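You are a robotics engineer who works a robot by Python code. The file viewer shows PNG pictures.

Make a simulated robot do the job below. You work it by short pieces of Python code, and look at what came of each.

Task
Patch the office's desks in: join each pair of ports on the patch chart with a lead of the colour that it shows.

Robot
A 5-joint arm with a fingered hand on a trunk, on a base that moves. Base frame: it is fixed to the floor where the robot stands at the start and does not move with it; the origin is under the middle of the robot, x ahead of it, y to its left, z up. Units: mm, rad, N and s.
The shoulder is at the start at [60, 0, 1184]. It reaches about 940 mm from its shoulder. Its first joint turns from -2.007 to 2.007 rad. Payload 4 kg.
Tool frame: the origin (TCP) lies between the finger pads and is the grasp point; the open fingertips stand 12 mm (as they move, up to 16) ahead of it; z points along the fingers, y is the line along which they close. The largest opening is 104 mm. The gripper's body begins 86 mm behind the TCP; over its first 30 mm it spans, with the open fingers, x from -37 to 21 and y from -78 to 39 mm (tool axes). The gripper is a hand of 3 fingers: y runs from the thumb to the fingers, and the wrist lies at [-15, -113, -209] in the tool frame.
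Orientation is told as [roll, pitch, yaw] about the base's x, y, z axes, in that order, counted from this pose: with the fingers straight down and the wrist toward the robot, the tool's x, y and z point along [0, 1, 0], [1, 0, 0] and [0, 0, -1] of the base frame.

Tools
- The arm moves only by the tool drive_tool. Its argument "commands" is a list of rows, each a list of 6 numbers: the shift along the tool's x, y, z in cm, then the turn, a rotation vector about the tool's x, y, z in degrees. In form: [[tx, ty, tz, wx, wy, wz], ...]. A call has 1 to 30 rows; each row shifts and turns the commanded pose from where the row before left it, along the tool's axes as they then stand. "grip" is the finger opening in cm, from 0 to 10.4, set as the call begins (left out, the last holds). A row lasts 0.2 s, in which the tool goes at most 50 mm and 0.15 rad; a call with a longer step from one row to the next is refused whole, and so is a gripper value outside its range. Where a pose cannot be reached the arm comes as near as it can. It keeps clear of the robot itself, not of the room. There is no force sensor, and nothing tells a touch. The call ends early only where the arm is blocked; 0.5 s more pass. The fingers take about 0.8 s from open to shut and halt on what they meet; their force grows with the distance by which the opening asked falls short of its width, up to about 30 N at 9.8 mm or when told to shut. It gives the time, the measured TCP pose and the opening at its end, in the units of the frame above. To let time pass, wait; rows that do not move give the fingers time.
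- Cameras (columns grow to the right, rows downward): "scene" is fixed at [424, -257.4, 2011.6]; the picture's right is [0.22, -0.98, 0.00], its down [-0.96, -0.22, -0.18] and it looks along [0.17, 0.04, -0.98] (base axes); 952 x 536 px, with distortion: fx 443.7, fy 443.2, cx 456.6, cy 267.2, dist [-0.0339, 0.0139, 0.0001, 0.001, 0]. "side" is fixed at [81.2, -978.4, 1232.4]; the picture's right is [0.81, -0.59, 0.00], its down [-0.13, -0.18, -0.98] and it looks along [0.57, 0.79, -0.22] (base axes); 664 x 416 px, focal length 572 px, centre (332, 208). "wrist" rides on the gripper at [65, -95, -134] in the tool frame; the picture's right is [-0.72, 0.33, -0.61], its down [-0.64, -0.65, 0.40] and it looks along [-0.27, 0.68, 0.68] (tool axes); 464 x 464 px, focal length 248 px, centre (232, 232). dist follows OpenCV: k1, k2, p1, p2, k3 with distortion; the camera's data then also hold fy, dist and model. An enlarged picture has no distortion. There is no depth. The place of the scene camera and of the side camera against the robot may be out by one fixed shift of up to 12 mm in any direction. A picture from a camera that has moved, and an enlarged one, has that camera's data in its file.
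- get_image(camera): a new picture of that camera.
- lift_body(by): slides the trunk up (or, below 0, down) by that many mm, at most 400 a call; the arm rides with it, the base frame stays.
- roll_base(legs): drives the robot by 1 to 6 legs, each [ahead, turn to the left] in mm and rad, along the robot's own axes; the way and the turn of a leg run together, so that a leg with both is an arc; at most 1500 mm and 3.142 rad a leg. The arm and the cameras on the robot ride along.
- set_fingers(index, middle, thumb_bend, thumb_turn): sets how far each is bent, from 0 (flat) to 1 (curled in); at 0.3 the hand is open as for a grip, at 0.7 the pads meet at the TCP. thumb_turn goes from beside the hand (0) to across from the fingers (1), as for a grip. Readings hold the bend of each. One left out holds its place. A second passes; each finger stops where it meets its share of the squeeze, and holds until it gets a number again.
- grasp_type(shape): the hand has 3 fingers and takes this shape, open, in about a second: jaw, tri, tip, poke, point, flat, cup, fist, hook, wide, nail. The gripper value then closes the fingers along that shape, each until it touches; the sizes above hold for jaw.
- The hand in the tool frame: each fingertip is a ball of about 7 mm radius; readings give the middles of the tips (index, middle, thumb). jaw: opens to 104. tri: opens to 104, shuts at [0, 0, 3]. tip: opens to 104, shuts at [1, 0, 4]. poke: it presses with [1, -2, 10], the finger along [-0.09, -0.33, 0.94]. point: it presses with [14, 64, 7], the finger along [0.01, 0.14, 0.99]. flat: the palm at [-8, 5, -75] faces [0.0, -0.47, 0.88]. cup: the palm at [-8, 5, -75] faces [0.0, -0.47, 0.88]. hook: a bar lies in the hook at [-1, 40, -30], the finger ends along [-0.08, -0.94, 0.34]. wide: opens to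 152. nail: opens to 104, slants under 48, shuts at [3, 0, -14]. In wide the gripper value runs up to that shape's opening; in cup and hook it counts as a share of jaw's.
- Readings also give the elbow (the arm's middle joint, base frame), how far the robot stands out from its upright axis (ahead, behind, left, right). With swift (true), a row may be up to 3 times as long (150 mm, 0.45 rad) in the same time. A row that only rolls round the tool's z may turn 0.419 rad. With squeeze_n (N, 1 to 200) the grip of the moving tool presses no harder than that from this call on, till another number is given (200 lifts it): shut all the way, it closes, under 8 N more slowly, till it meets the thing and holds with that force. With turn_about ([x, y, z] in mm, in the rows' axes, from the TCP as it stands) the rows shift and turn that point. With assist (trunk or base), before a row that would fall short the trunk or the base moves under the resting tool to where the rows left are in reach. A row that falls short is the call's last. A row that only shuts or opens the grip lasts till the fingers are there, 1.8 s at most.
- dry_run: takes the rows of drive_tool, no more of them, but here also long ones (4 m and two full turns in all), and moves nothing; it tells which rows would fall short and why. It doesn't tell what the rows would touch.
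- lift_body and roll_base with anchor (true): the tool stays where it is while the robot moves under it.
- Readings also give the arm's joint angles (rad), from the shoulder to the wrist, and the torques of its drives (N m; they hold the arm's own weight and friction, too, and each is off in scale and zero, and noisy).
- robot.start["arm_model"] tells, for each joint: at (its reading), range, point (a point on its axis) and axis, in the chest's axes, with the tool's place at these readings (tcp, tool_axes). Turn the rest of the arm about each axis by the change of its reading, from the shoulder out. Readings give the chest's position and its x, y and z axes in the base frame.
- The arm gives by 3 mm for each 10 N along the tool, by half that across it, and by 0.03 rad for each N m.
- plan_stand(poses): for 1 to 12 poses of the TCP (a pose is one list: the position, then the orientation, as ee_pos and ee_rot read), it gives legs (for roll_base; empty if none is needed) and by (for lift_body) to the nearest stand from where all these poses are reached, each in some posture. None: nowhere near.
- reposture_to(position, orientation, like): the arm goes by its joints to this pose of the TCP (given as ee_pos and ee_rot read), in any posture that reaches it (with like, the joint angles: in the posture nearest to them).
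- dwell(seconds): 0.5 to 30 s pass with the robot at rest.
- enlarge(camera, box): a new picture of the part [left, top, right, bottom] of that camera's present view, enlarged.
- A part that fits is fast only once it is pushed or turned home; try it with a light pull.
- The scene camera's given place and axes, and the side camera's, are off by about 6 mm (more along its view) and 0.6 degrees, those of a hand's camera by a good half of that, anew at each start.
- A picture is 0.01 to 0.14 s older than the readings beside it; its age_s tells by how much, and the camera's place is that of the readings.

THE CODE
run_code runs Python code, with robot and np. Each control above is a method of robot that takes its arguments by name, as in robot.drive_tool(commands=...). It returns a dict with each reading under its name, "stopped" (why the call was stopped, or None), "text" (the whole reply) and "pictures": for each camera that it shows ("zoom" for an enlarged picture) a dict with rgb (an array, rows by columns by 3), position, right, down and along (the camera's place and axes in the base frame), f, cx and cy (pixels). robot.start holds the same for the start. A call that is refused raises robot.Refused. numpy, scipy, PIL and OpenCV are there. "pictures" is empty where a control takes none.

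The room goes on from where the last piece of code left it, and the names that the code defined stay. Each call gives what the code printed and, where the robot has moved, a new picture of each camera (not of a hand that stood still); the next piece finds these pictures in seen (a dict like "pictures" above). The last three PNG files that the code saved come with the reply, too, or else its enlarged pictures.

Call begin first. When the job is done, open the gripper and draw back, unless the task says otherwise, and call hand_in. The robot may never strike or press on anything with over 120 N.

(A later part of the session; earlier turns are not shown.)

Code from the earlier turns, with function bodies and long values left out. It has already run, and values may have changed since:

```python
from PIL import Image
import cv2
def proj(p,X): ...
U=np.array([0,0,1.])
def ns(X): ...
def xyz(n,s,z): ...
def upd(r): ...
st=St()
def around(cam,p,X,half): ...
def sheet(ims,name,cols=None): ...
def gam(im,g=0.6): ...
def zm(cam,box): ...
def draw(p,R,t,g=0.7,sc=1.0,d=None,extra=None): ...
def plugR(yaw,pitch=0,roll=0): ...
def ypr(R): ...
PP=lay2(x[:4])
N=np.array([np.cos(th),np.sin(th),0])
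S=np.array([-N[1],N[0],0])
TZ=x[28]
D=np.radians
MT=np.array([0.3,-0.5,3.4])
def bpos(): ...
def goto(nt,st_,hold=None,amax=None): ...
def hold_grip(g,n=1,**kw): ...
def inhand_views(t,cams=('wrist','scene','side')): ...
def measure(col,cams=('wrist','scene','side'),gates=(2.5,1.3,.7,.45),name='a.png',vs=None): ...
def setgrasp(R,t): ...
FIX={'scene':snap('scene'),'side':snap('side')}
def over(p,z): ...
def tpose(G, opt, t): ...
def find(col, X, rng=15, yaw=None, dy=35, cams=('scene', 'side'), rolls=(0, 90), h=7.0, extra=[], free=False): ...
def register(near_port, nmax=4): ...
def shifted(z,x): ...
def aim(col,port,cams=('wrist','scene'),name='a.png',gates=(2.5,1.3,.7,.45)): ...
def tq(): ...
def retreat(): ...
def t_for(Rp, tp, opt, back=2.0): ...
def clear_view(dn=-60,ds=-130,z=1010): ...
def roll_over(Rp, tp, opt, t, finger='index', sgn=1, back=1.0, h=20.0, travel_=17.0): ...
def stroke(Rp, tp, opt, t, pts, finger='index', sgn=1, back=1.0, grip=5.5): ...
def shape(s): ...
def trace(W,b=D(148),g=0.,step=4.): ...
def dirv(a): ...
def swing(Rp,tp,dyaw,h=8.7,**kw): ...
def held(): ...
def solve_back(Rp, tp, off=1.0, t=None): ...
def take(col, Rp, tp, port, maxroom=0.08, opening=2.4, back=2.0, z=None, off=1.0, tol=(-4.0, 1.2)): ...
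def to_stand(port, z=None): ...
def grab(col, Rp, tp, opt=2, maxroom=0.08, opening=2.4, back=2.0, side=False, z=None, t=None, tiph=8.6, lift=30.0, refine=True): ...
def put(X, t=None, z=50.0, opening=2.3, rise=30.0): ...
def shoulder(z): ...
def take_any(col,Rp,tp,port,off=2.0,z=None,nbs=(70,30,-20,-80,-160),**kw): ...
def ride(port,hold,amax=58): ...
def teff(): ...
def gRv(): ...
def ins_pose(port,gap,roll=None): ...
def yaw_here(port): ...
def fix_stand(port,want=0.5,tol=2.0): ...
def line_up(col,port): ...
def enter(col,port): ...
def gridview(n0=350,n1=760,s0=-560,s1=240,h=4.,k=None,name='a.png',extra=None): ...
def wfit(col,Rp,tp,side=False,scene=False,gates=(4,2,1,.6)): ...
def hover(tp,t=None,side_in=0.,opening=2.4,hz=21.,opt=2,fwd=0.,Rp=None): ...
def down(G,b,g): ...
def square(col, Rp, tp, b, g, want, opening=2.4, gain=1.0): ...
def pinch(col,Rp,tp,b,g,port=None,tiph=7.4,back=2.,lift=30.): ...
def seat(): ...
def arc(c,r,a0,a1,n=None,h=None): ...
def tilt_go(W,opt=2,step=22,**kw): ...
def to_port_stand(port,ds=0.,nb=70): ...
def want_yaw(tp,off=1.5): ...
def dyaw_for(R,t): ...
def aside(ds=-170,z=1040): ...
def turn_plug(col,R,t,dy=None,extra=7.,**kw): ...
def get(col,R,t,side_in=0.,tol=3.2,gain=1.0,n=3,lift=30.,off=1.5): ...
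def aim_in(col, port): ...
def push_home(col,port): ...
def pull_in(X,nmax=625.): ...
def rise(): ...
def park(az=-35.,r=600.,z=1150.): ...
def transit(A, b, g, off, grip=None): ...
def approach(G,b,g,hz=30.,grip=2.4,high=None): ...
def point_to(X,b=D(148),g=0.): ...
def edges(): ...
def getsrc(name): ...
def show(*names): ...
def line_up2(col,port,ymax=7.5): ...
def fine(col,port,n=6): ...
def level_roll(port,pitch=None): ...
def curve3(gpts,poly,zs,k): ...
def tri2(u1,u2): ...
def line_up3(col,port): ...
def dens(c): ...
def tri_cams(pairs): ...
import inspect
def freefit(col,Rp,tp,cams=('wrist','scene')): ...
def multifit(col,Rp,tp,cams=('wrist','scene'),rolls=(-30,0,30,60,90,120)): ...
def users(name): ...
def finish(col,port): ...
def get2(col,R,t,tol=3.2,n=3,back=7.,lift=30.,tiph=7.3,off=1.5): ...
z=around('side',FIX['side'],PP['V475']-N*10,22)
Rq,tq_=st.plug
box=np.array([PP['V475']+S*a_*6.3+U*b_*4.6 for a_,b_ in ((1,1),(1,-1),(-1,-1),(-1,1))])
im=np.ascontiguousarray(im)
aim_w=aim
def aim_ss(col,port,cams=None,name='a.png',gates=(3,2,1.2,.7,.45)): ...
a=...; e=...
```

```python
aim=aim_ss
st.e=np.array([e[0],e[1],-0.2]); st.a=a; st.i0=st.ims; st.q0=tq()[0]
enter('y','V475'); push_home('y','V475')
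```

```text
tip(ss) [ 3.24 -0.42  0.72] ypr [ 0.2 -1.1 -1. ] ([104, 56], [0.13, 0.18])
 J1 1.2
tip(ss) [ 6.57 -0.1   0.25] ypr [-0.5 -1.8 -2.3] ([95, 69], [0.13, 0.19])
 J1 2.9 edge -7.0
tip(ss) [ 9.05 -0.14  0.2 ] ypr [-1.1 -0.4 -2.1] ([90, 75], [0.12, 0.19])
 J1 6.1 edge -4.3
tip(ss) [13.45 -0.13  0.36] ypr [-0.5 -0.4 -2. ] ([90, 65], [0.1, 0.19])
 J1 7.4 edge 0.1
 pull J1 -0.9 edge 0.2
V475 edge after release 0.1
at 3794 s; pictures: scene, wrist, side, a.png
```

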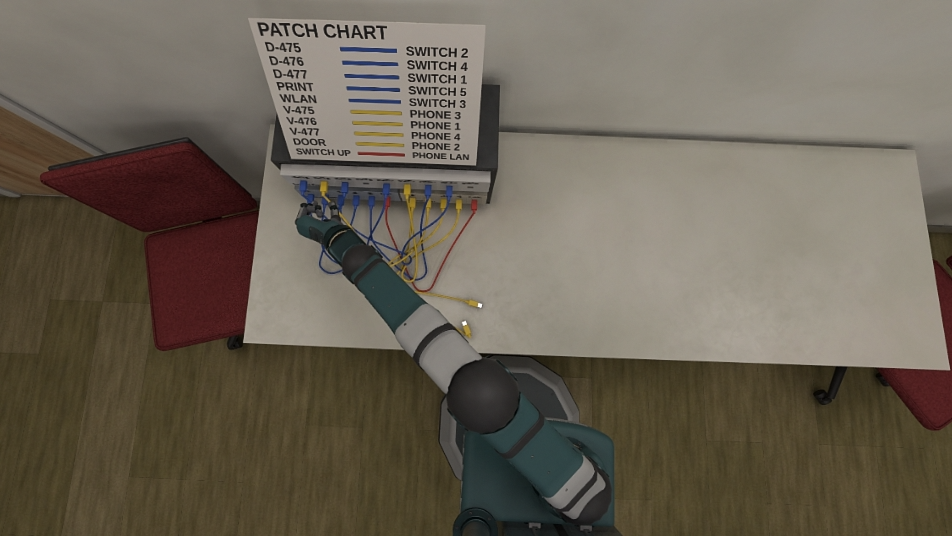

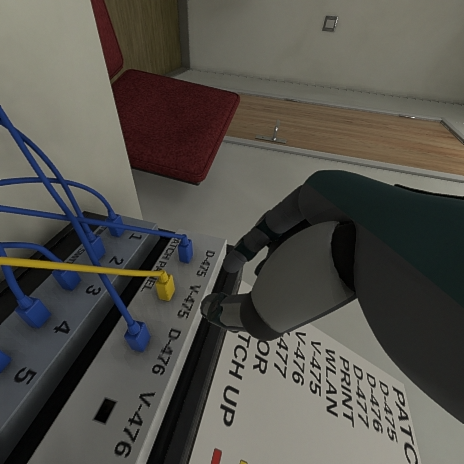

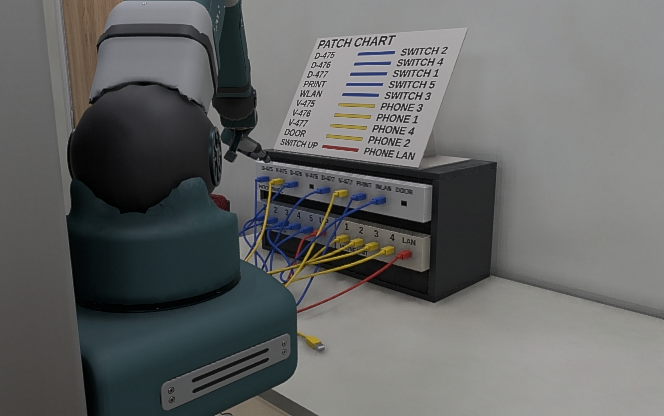

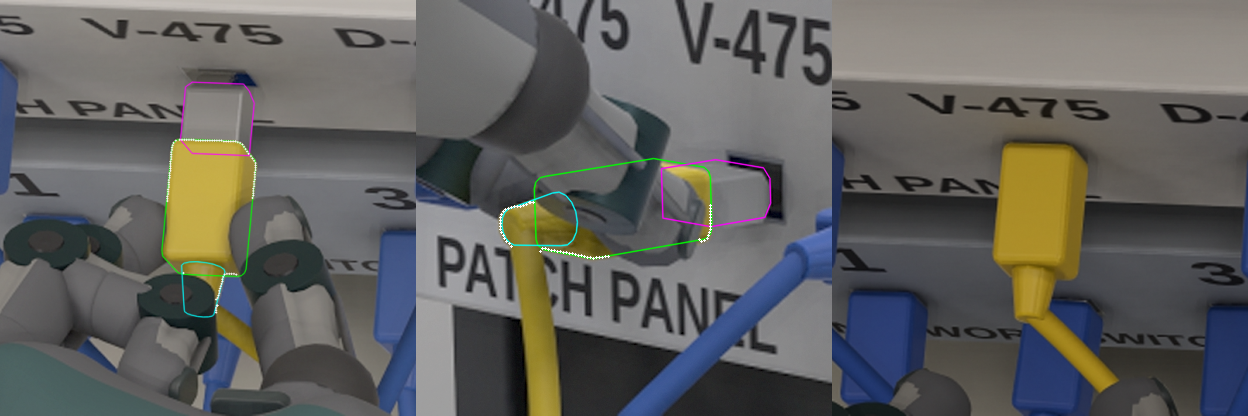

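```python
park(-10,600,1120)
edges()
o=gridview(350,760,-480,120,name='a.png')
```

```text
{'D475': -0.0, 'V475': 0.1, 'D476': -0.4, 'D477': -0.2, 'V477': 0.1, 'PRINT': -0.0, 'WLAN': -0.0, 'S1': 0.1, 'S2': -13.5, 'S3': -0.1, 'S4': -0.0, 'S5': -0.0, 'UP': -0.4, 'P1': 0.1, 'P2': -9.8, 'P3': 0.1, 'P4': -0.0, 'LAN': 0.1}
at 3800 s; pictures: scene, wrist, side, a.png
```

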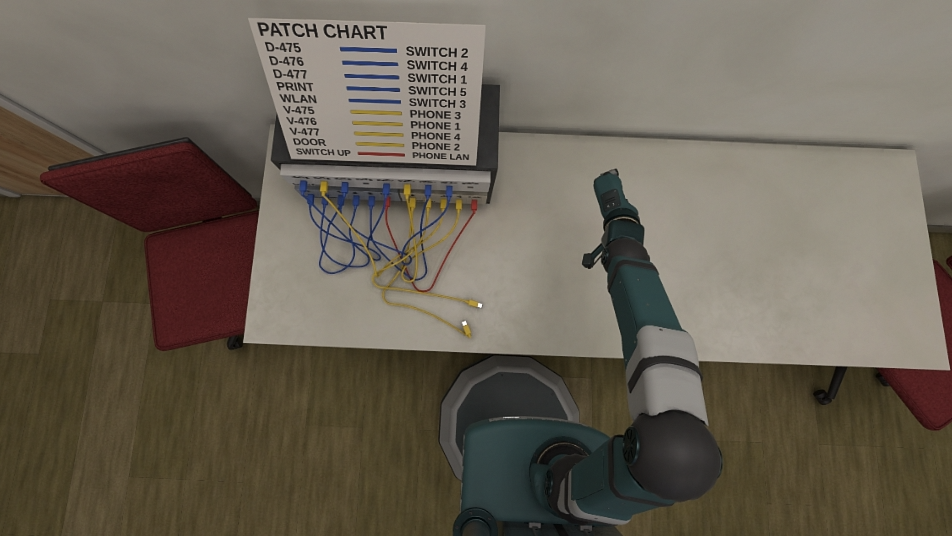

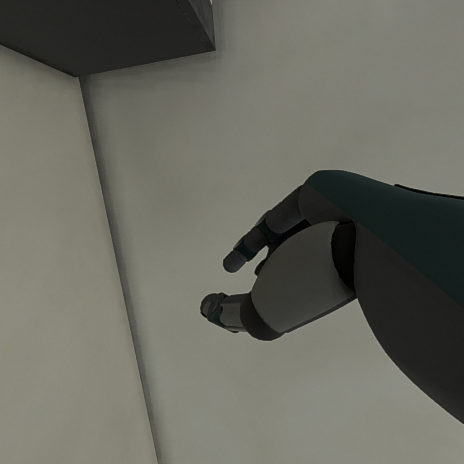

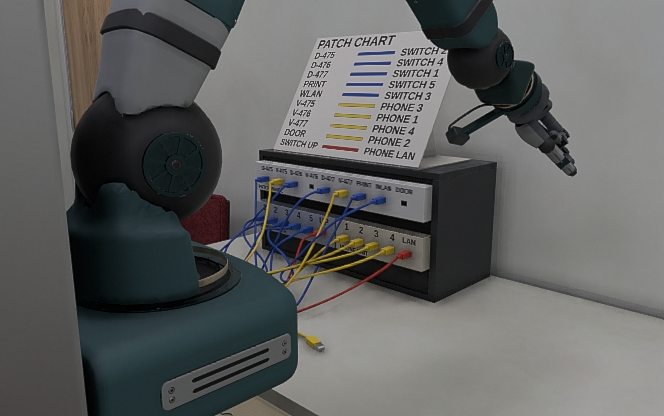

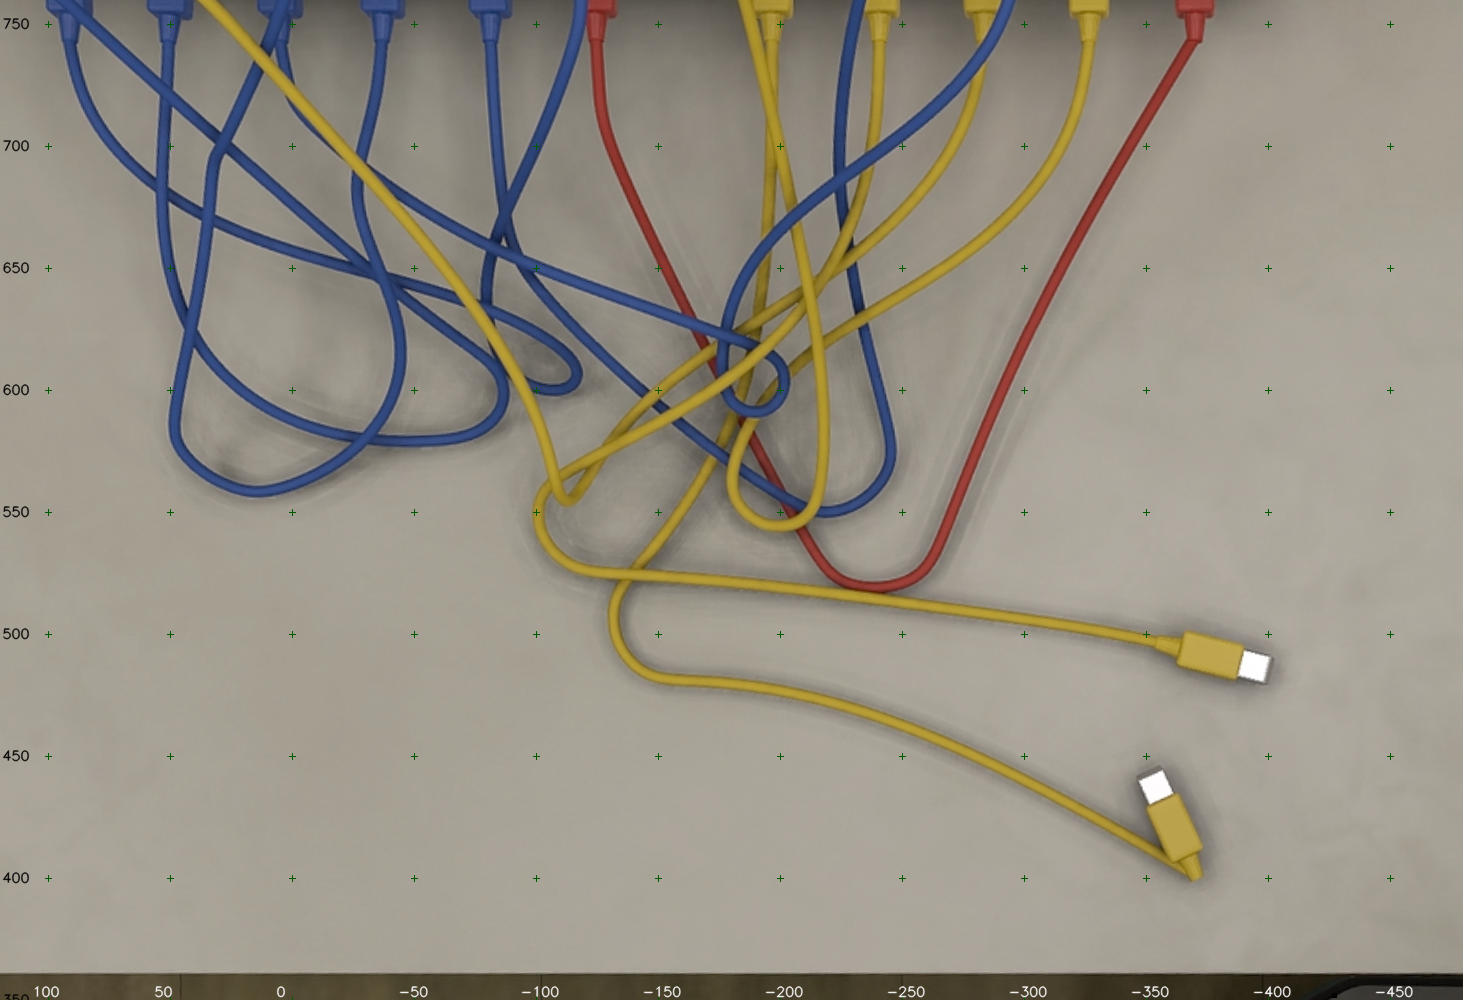

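```python
aim=aim_w
shoulder(1150); park(0,600,1120); goto(-40,-912); print(np.round(bpos(),2), ns(st.sh))
R,t=find('y',xyz(491,-376,TZ+7),rng=15,yaw=-102,dy=25,cams=('scene','side'),rolls=(0,90))
print('want',want_yaw(t), dyaw_for(R,t)[0]); sheet(st.fims,'b.png')
a=zm('side',(190,170,420,380)); Image.fromarray(a['rgb']).resize((1328,832),Image.LANCZOS).save('a.png')
```

```text
[ -39.99 -913.23    0.01] [  20.01 -912.6  1171.6 ]
found y [ 491.14 -376.1   825.9 ] ypr [-104.07   -1.54    2.25] det 0.95 n [157, 0] score 149
want 8.70582337050557 112.33058807623277
at 3816 s; pictures: scene, wrist, side, b.png, a.png
```

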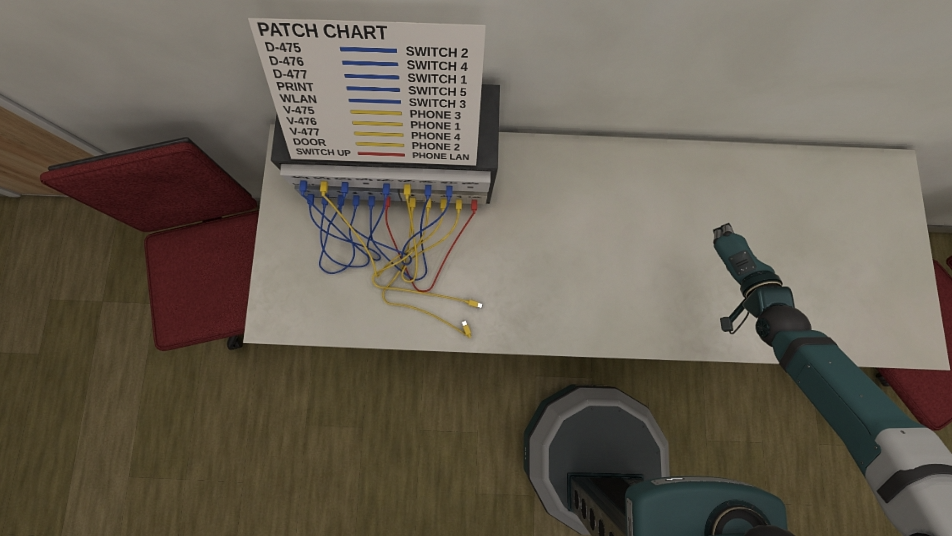

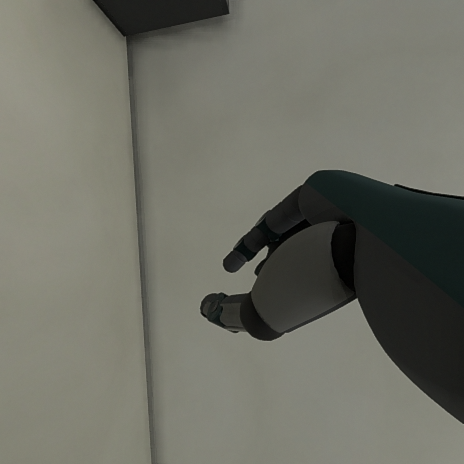

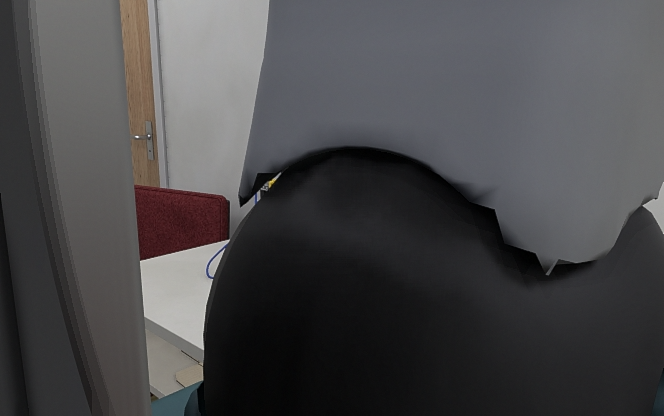

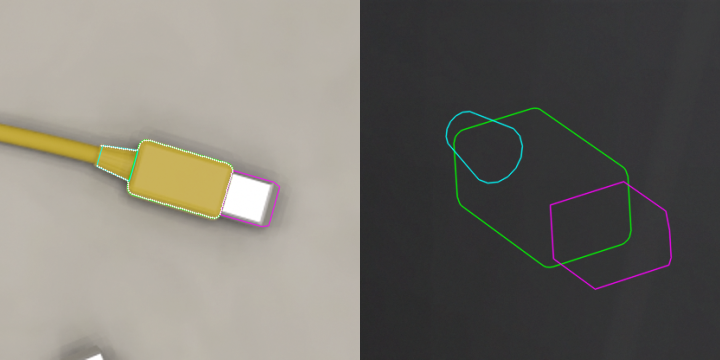

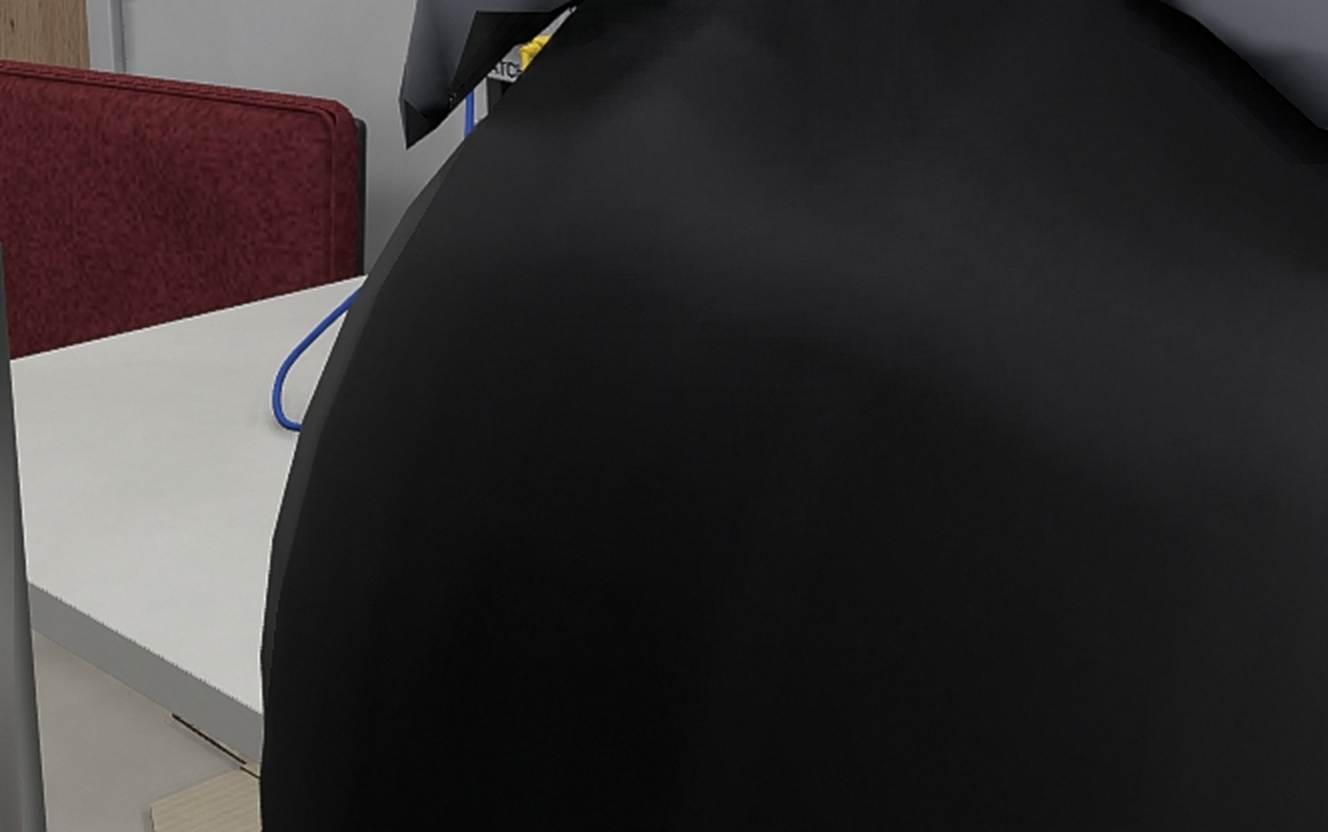

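```python
R,t=turn_plug('y',R,t,extra=0.)
print('want',want_yaw(t)); sheet(st.fims,'b.png')
o=gridview(350,760,-520,0,name='a.png')
```

```text
swing by 112
down err [ 1.38  0.95 -0.02]
found y [ 536.17 -364.91  825.91] ypr [38.68  0.24 -0.23] det 0.31 n [21] score 11
want 6.561781245565231
at 3841 s; pictures: scene, wrist, side, b.png, a.png
```

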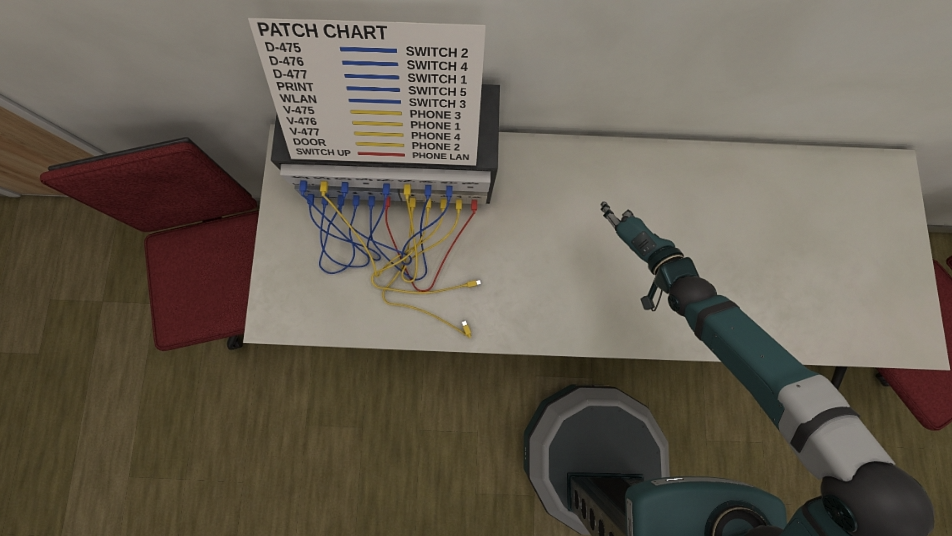

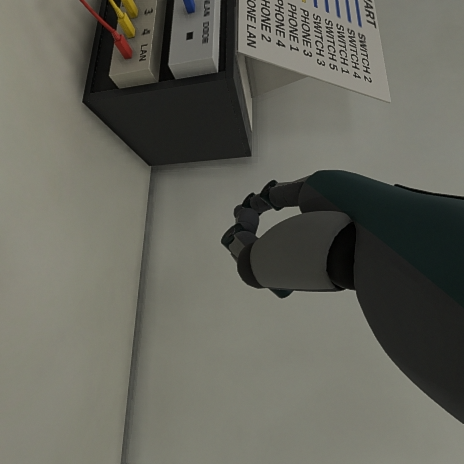

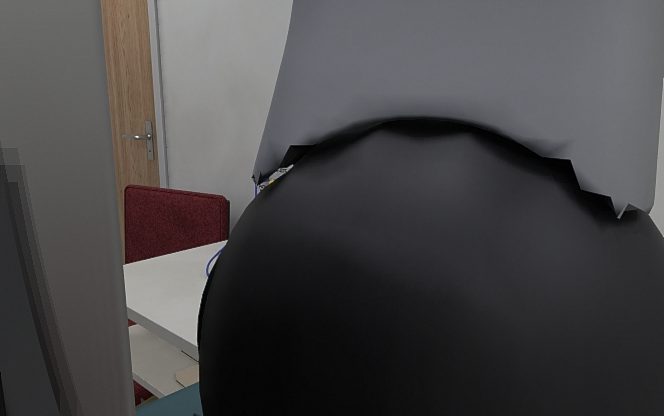

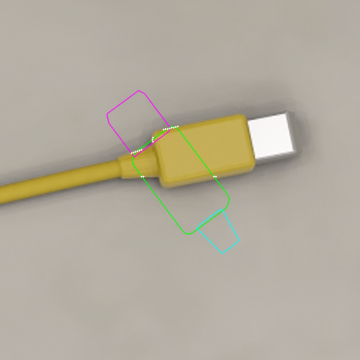

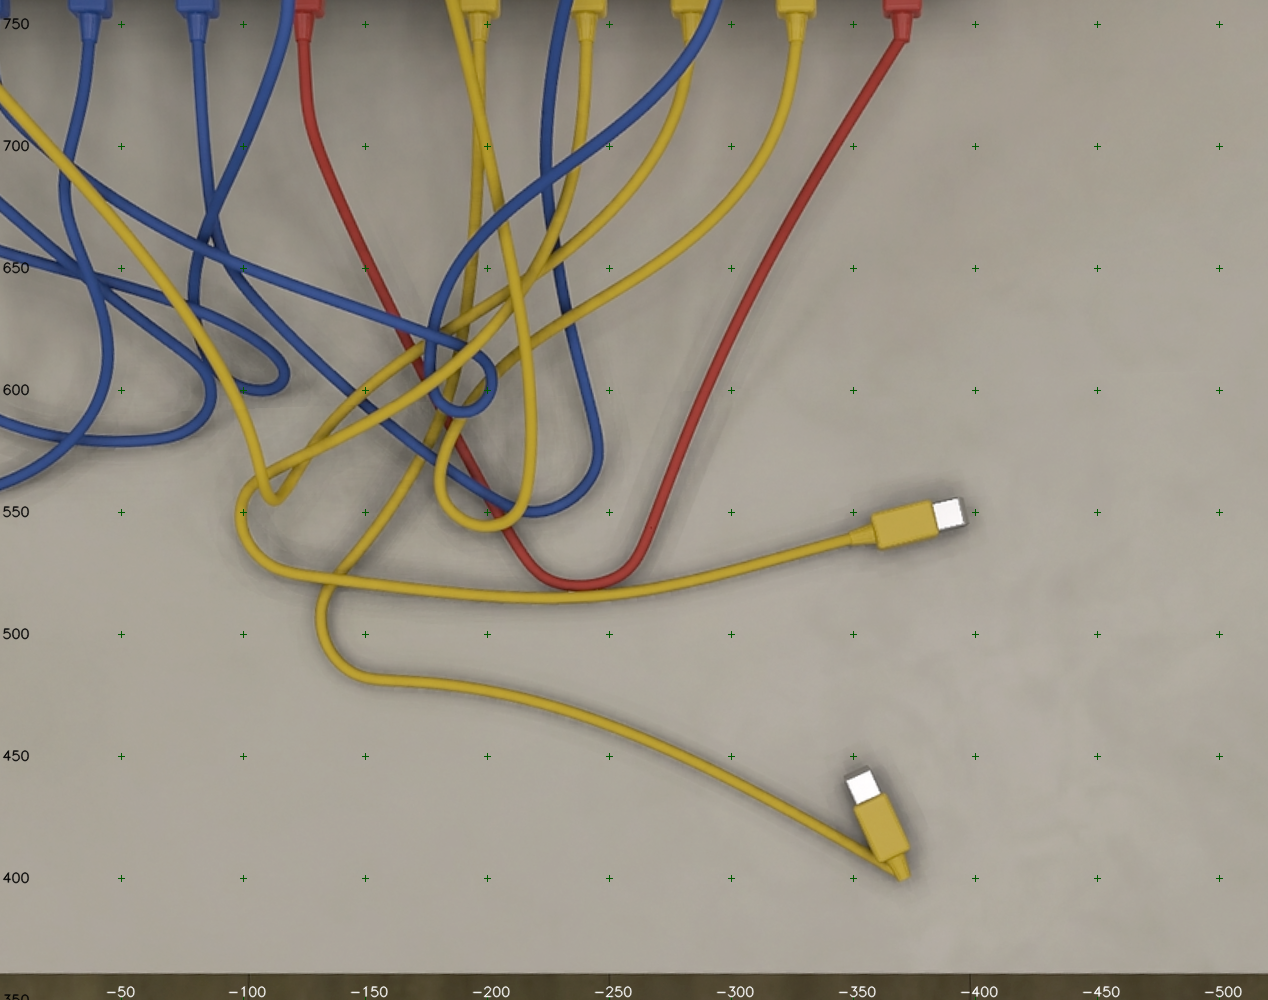

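```python
R,t=find('y',xyz(545,-372,TZ+7),rng=15,yaw=-78,dy=25,cams=('scene',),rolls=(0,90))
show('t_for'); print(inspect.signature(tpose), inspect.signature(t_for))
v=t-st.sh; az=np.degrees(np.arctan2(v@S,v@N)); print('az',az)
for opt in (0,1,2,3):
    out=[]
    for tt in (-50,-35,-20,-10,0,5,10,15,20,30,40,52):
        try:
            b,g,y=tpose(over(t,TZ+8.3),opt,tt); out.append('%d:%.0f(b%.0f g%.0f)'%(tt,y,np.degrees(b),np.degrees(g)))
        except Exception as ex: out.append('%d:x'%tt)
    print(opt,' '.join(out))
```

```text
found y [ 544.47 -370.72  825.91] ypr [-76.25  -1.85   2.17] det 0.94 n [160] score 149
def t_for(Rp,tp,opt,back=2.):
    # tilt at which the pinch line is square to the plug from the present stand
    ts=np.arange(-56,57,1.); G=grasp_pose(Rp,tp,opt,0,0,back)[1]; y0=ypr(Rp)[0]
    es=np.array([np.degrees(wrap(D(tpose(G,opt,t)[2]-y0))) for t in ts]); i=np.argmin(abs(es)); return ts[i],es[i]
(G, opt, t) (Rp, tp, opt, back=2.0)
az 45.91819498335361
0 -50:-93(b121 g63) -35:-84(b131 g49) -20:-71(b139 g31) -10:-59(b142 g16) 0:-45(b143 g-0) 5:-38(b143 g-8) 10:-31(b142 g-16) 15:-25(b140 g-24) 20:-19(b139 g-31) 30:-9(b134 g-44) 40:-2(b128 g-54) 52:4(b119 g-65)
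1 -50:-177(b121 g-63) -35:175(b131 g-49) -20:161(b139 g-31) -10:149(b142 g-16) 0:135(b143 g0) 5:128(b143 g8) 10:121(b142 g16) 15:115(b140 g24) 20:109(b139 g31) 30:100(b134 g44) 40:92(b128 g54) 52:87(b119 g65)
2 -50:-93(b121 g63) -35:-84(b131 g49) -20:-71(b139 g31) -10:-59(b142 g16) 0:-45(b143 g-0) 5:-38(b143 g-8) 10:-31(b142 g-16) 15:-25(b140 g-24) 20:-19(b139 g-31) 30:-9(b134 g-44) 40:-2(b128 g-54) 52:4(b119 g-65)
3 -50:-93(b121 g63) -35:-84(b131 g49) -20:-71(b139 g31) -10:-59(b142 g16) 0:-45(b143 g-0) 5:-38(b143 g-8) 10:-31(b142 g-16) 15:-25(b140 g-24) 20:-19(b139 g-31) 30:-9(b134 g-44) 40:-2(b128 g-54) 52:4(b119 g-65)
at 3841 s; pictures: 4949_zoom.png, 4950_zoom.png
```

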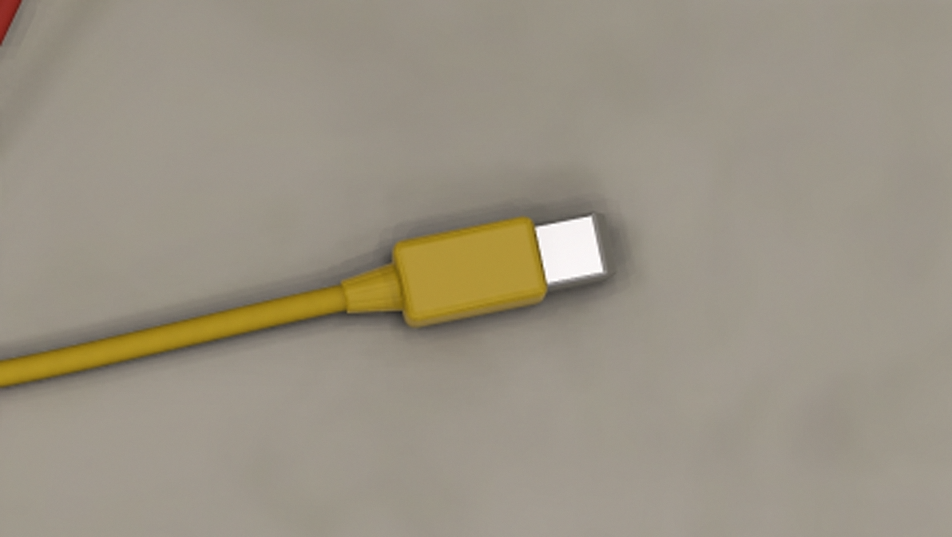

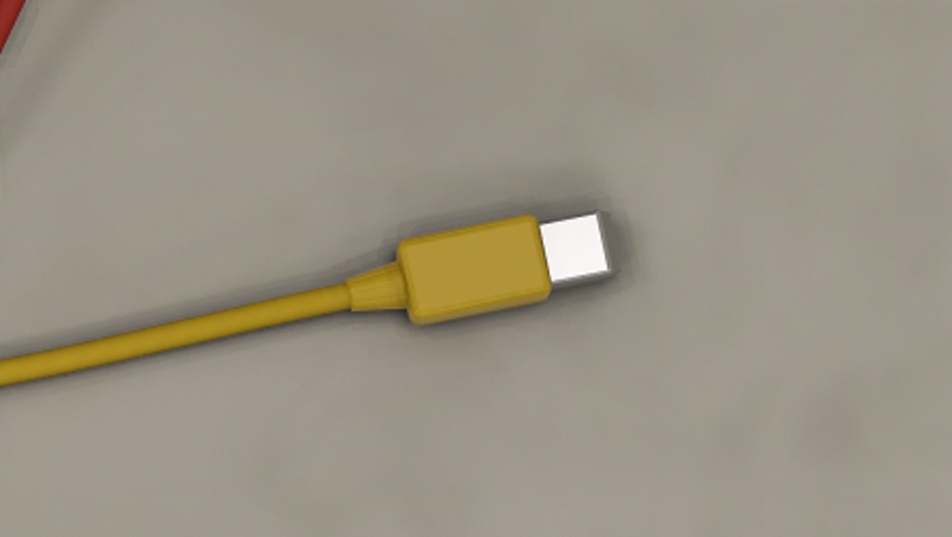

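```python
tt,er=t_for(R,t,2,back=4.); print(tt,er)
b,g,y=hover(t,t=tt); R2,t2=wfit('y',R,t,scene=True); sheet(st.pims,'a.png')
print(np.linalg.norm(t2-t))
```

```text
-26.0 -0.46195057011989465
hand yaw -77.0
wfit [ 544.34 -370.61  826.01] [-76.06   0.76  -0.09] [85, 144]
0.19686948136887472
at 3848 s; pictures: scene, wrist, side, a.png
```

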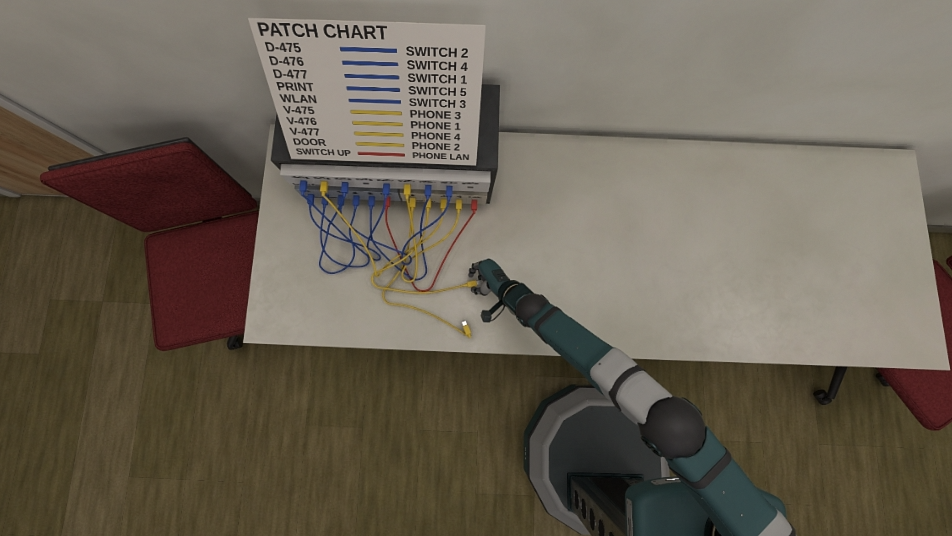

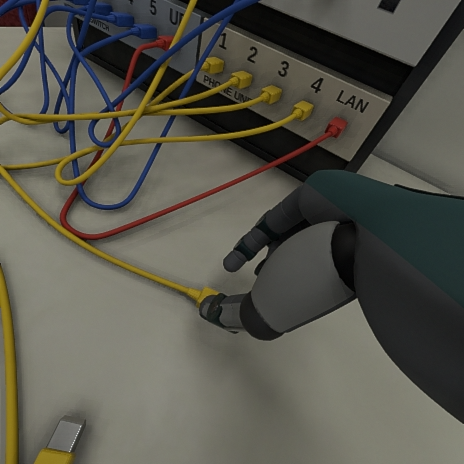

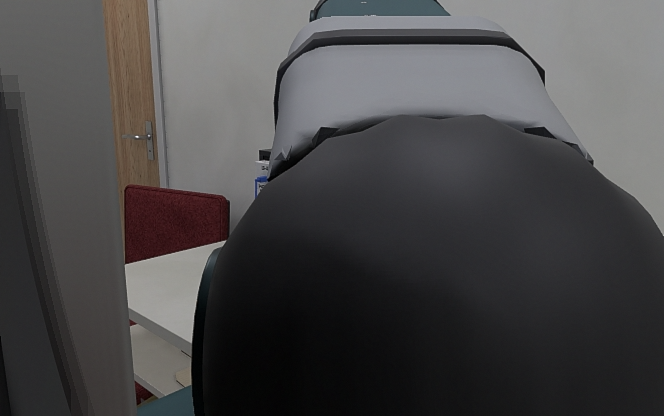

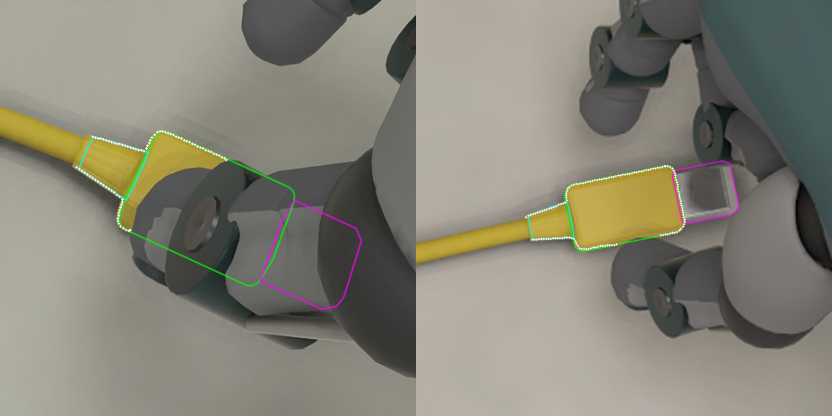

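```python
t=(t+t2)/2; pinch('y',R2,t,b,g,tiph=8.2,back=3.,lift=0); print(st.r['opening'], ns(st.p+st.R@MT))
hold_grip(0,1,squeeze_n=14)
tilt_go([(546,-372,10.5,tt),(560,-440,10.5,tt)],step=7)
print(held(),st.r['opening']); measure('y',cams=('wrist','scene'),name='b.png'); seat()
o=gridview(380,760,-520,0,name='a.png')
```

```text
down err [-0.41  1.1   3.07]
9.0 [ 542.81 -366.98  830.88]
True 8.1
plug [ 560.4 -442.   826.2] ypr [-82.2   0.7   1.3] in tool [-2.9 -1.   5.5] ([96, 103], [0.15, 0.13])
seat: along -3.2, over the middle 3.9, skew -0.1, t_eff -25.5
at 3855 s; pictures: scene, wrist, side, b.png, a.png
```

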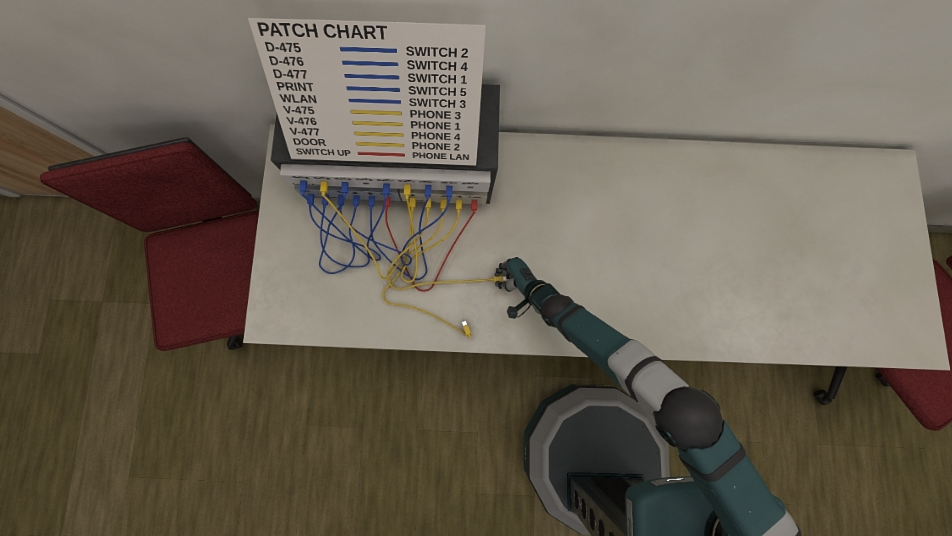

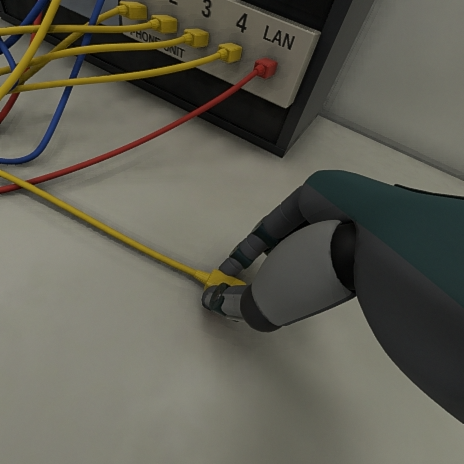

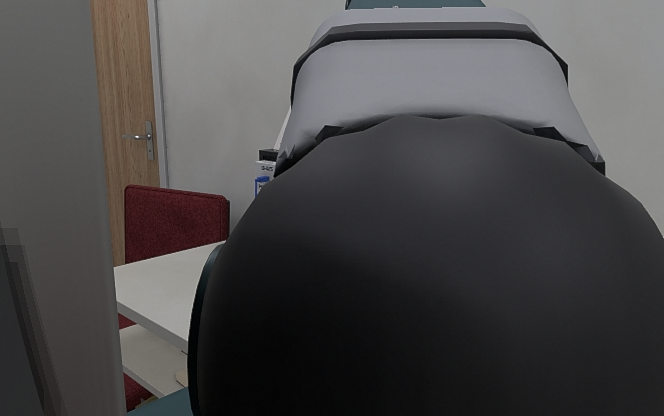

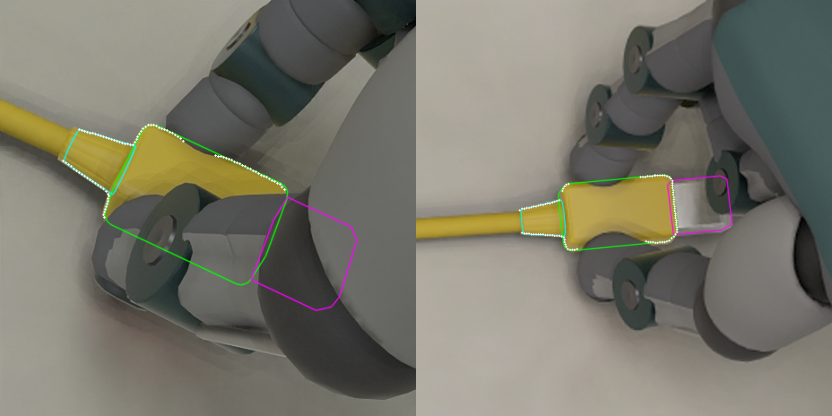

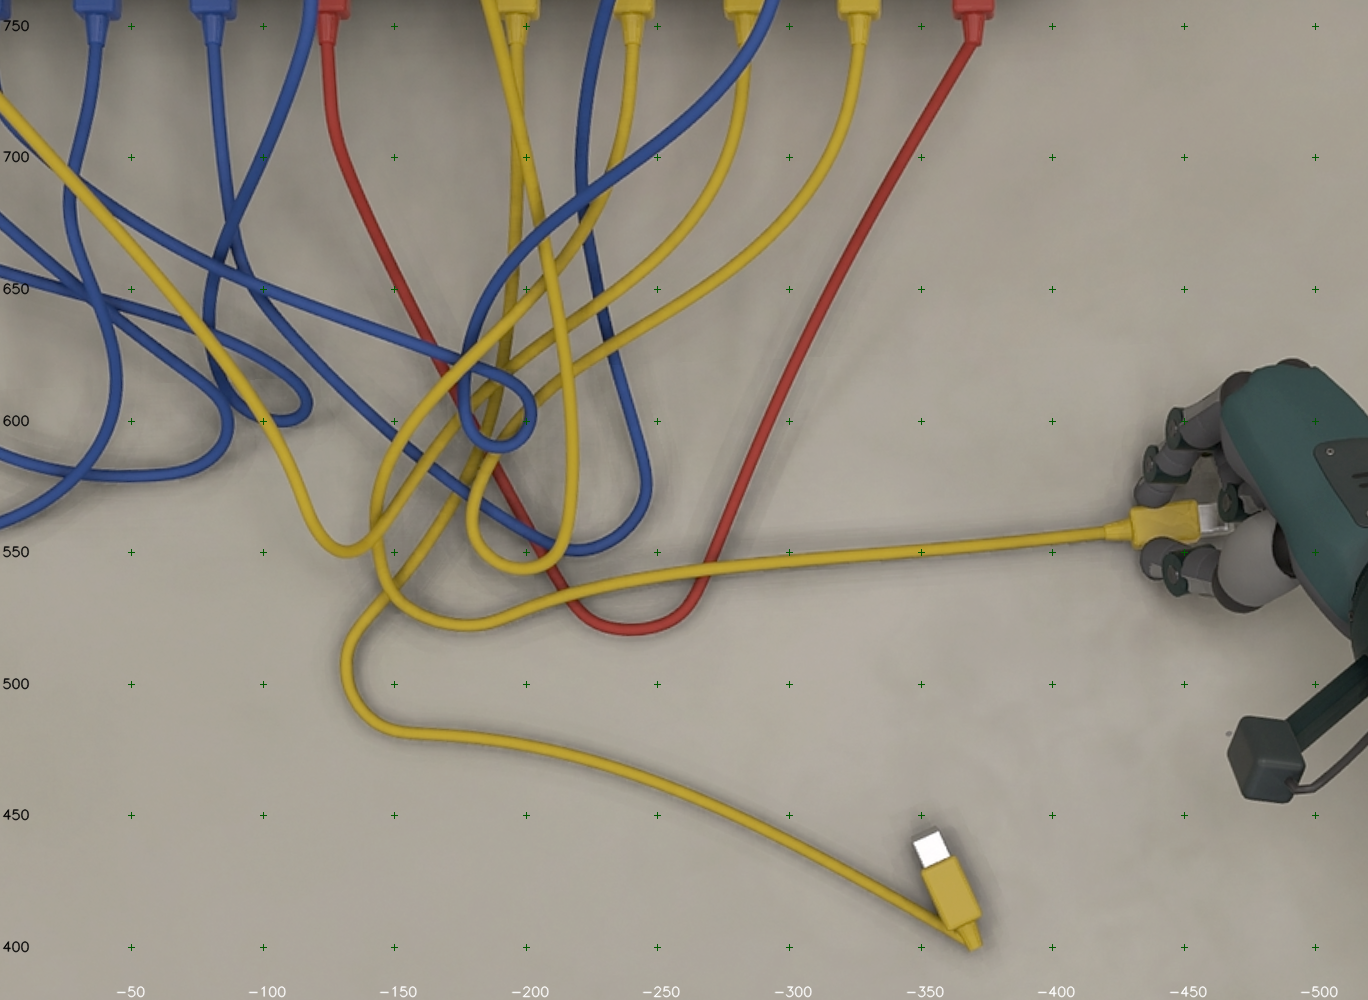

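```python
tilt_go([(572,-485,10.2,tt)],step=7)
print(held(),st.r['opening'], ns(st.p+st.R@MT))
hold_grip(0,1,squeeze_n=11)
Wp=[(572+ (600-572)*f_, -485+(485-430)*f_, 9.8-0.6*f_, tt+(15-tt)*f_) for f_ in np.linspace(0.2,1,5)]
tilt_go(Wp,step=6,mt=0)
print(held(),st.r['opening'], ns(st.p+st.R@MT))
_,_,yy=tpose(st.p+st.R@MT,2,15); Rg=plugR(D(yy)); setgrasp(Rg,over(st.p+st.R@MT+3*Rg[:,0],TZ+6.2))
measure('y',cams=('wrist','scene'),name='b.png',gates=(5,3,2,1,.6)); seat()
o=gridview(380,760,-560,-40,name='a.png')
```

```text
True 9.1 [ 571.13 -484.59  829.58]
True 10.5 [ 599.5  -430.44  829.84]
plug [ 600.8 -433.   828.7] ypr [-33.2  -8.3  -1. ] in tool [-1.8 -2.   5.1] ([98, 0], [0.12, None])
seat: along -3.0, over the middle 1.4, skew -2.0, t_eff 6.6
at 3861 s; pictures: scene, wrist, side, b.png, a.png
```

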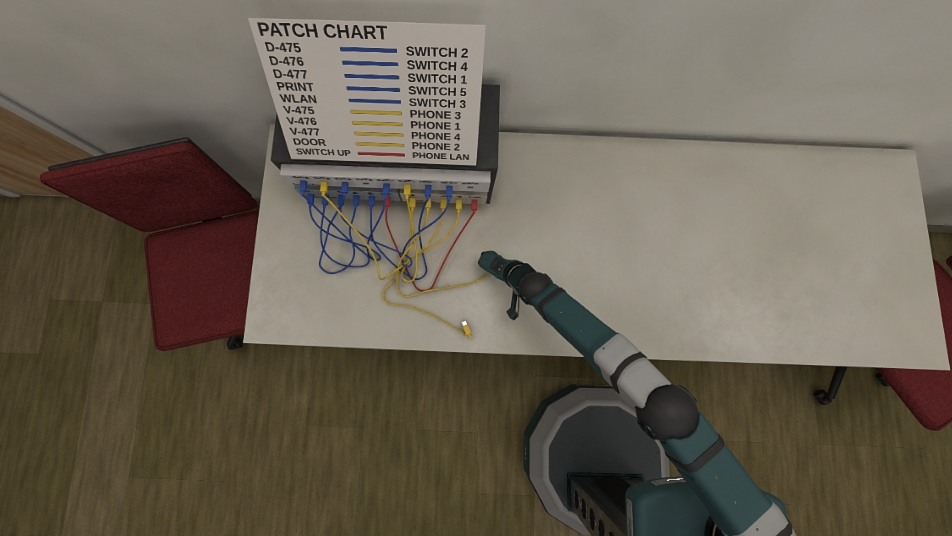

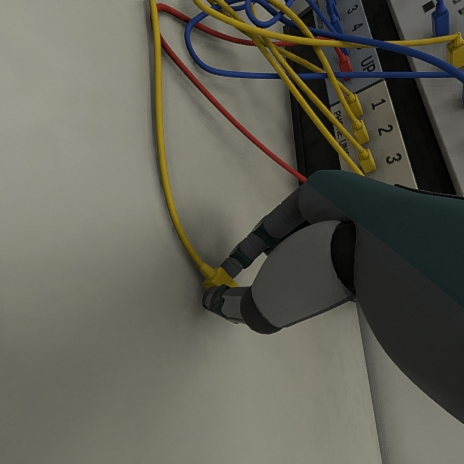

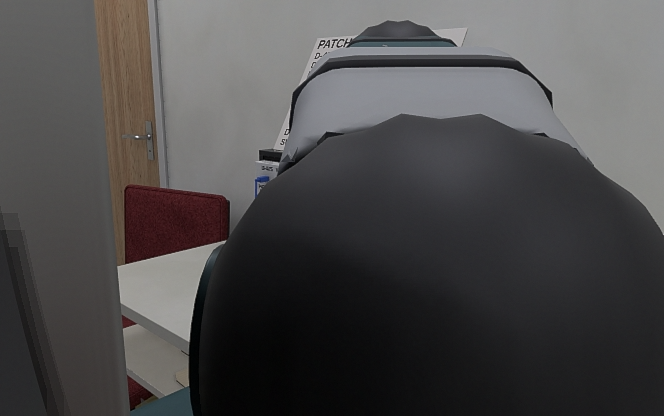

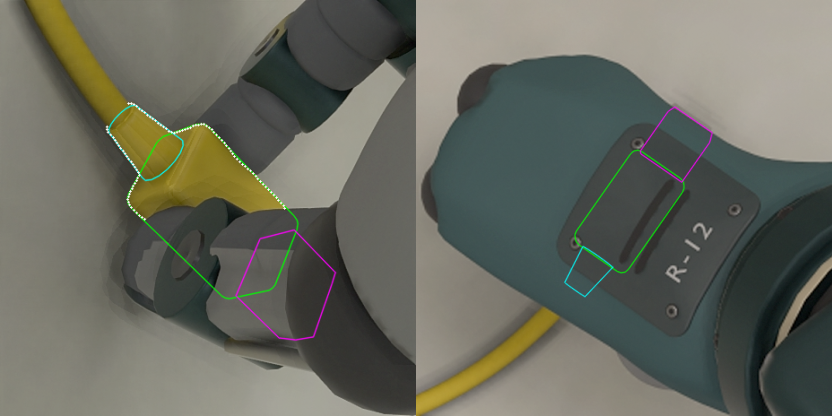

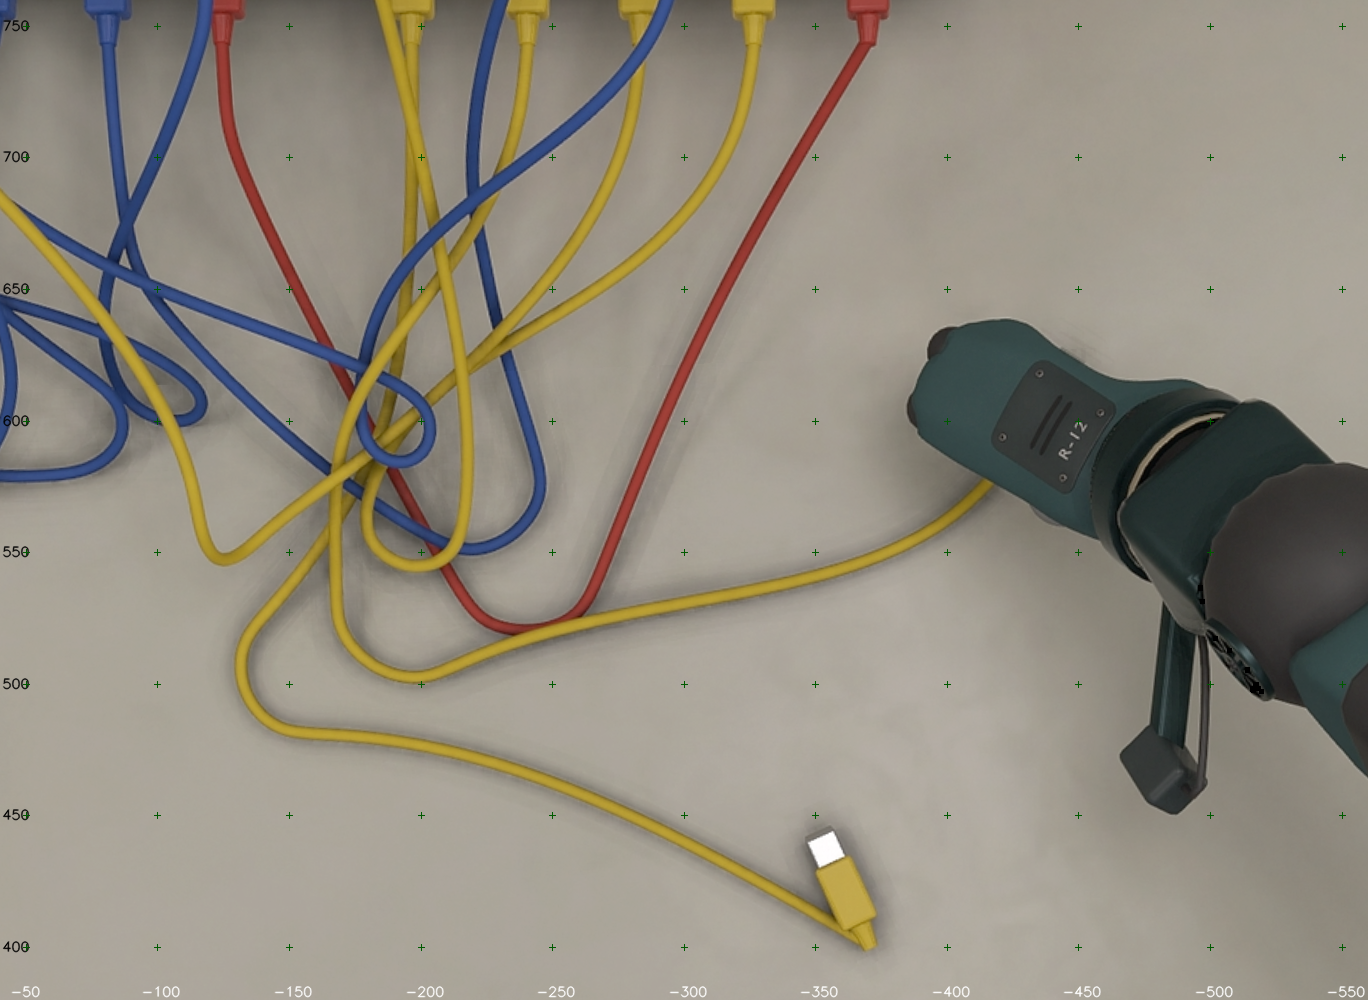

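```python
Wp=[(600+25*f_, -430+10*f_, 9.0-1.0*f_, 15+(55-15)*f_) for f_ in np.linspace(0.2,1,5)]
tilt_go(Wp,step=6,mt=0)
print(held(),st.r['opening'], ns(st.p+st.R@MT))
tilt_go([(625,-420,6.8,55)],step=2,mt=-2)
print(held(),st.r['opening'], ns(st.p+st.R@MT))
_,_,yy=tpose(st.p+st.R@MT,2,55); Rg=plugR(D(yy-3),D(-4)); setgrasp(Rg,over(st.p+st.R@MT+3*Rg[:,0],TZ+6.6))
measure('y',cams=('wrist','scene'),name='b.png',gates=(5,3,2,1,.6)); seat()
o=gridview(380,760,-560,-40,name='a.png')
```

```text
True 11.1 [ 624.52 -419.22  828.5 ]
True 11.1 [ 624.92 -419.28  828.01]
plug [ 628.2 -420.3  826.9] ypr [-8.8 -4.  -0.6] in tool [-0.7 -1.4  6.7] ([87, 67], [0.17, 0.17])
seat: along -4.0, over the middle 1.0, skew -7.4, t_eff 51.1
at 3864 s; pictures: scene, wrist, side, b.png, a.png
```

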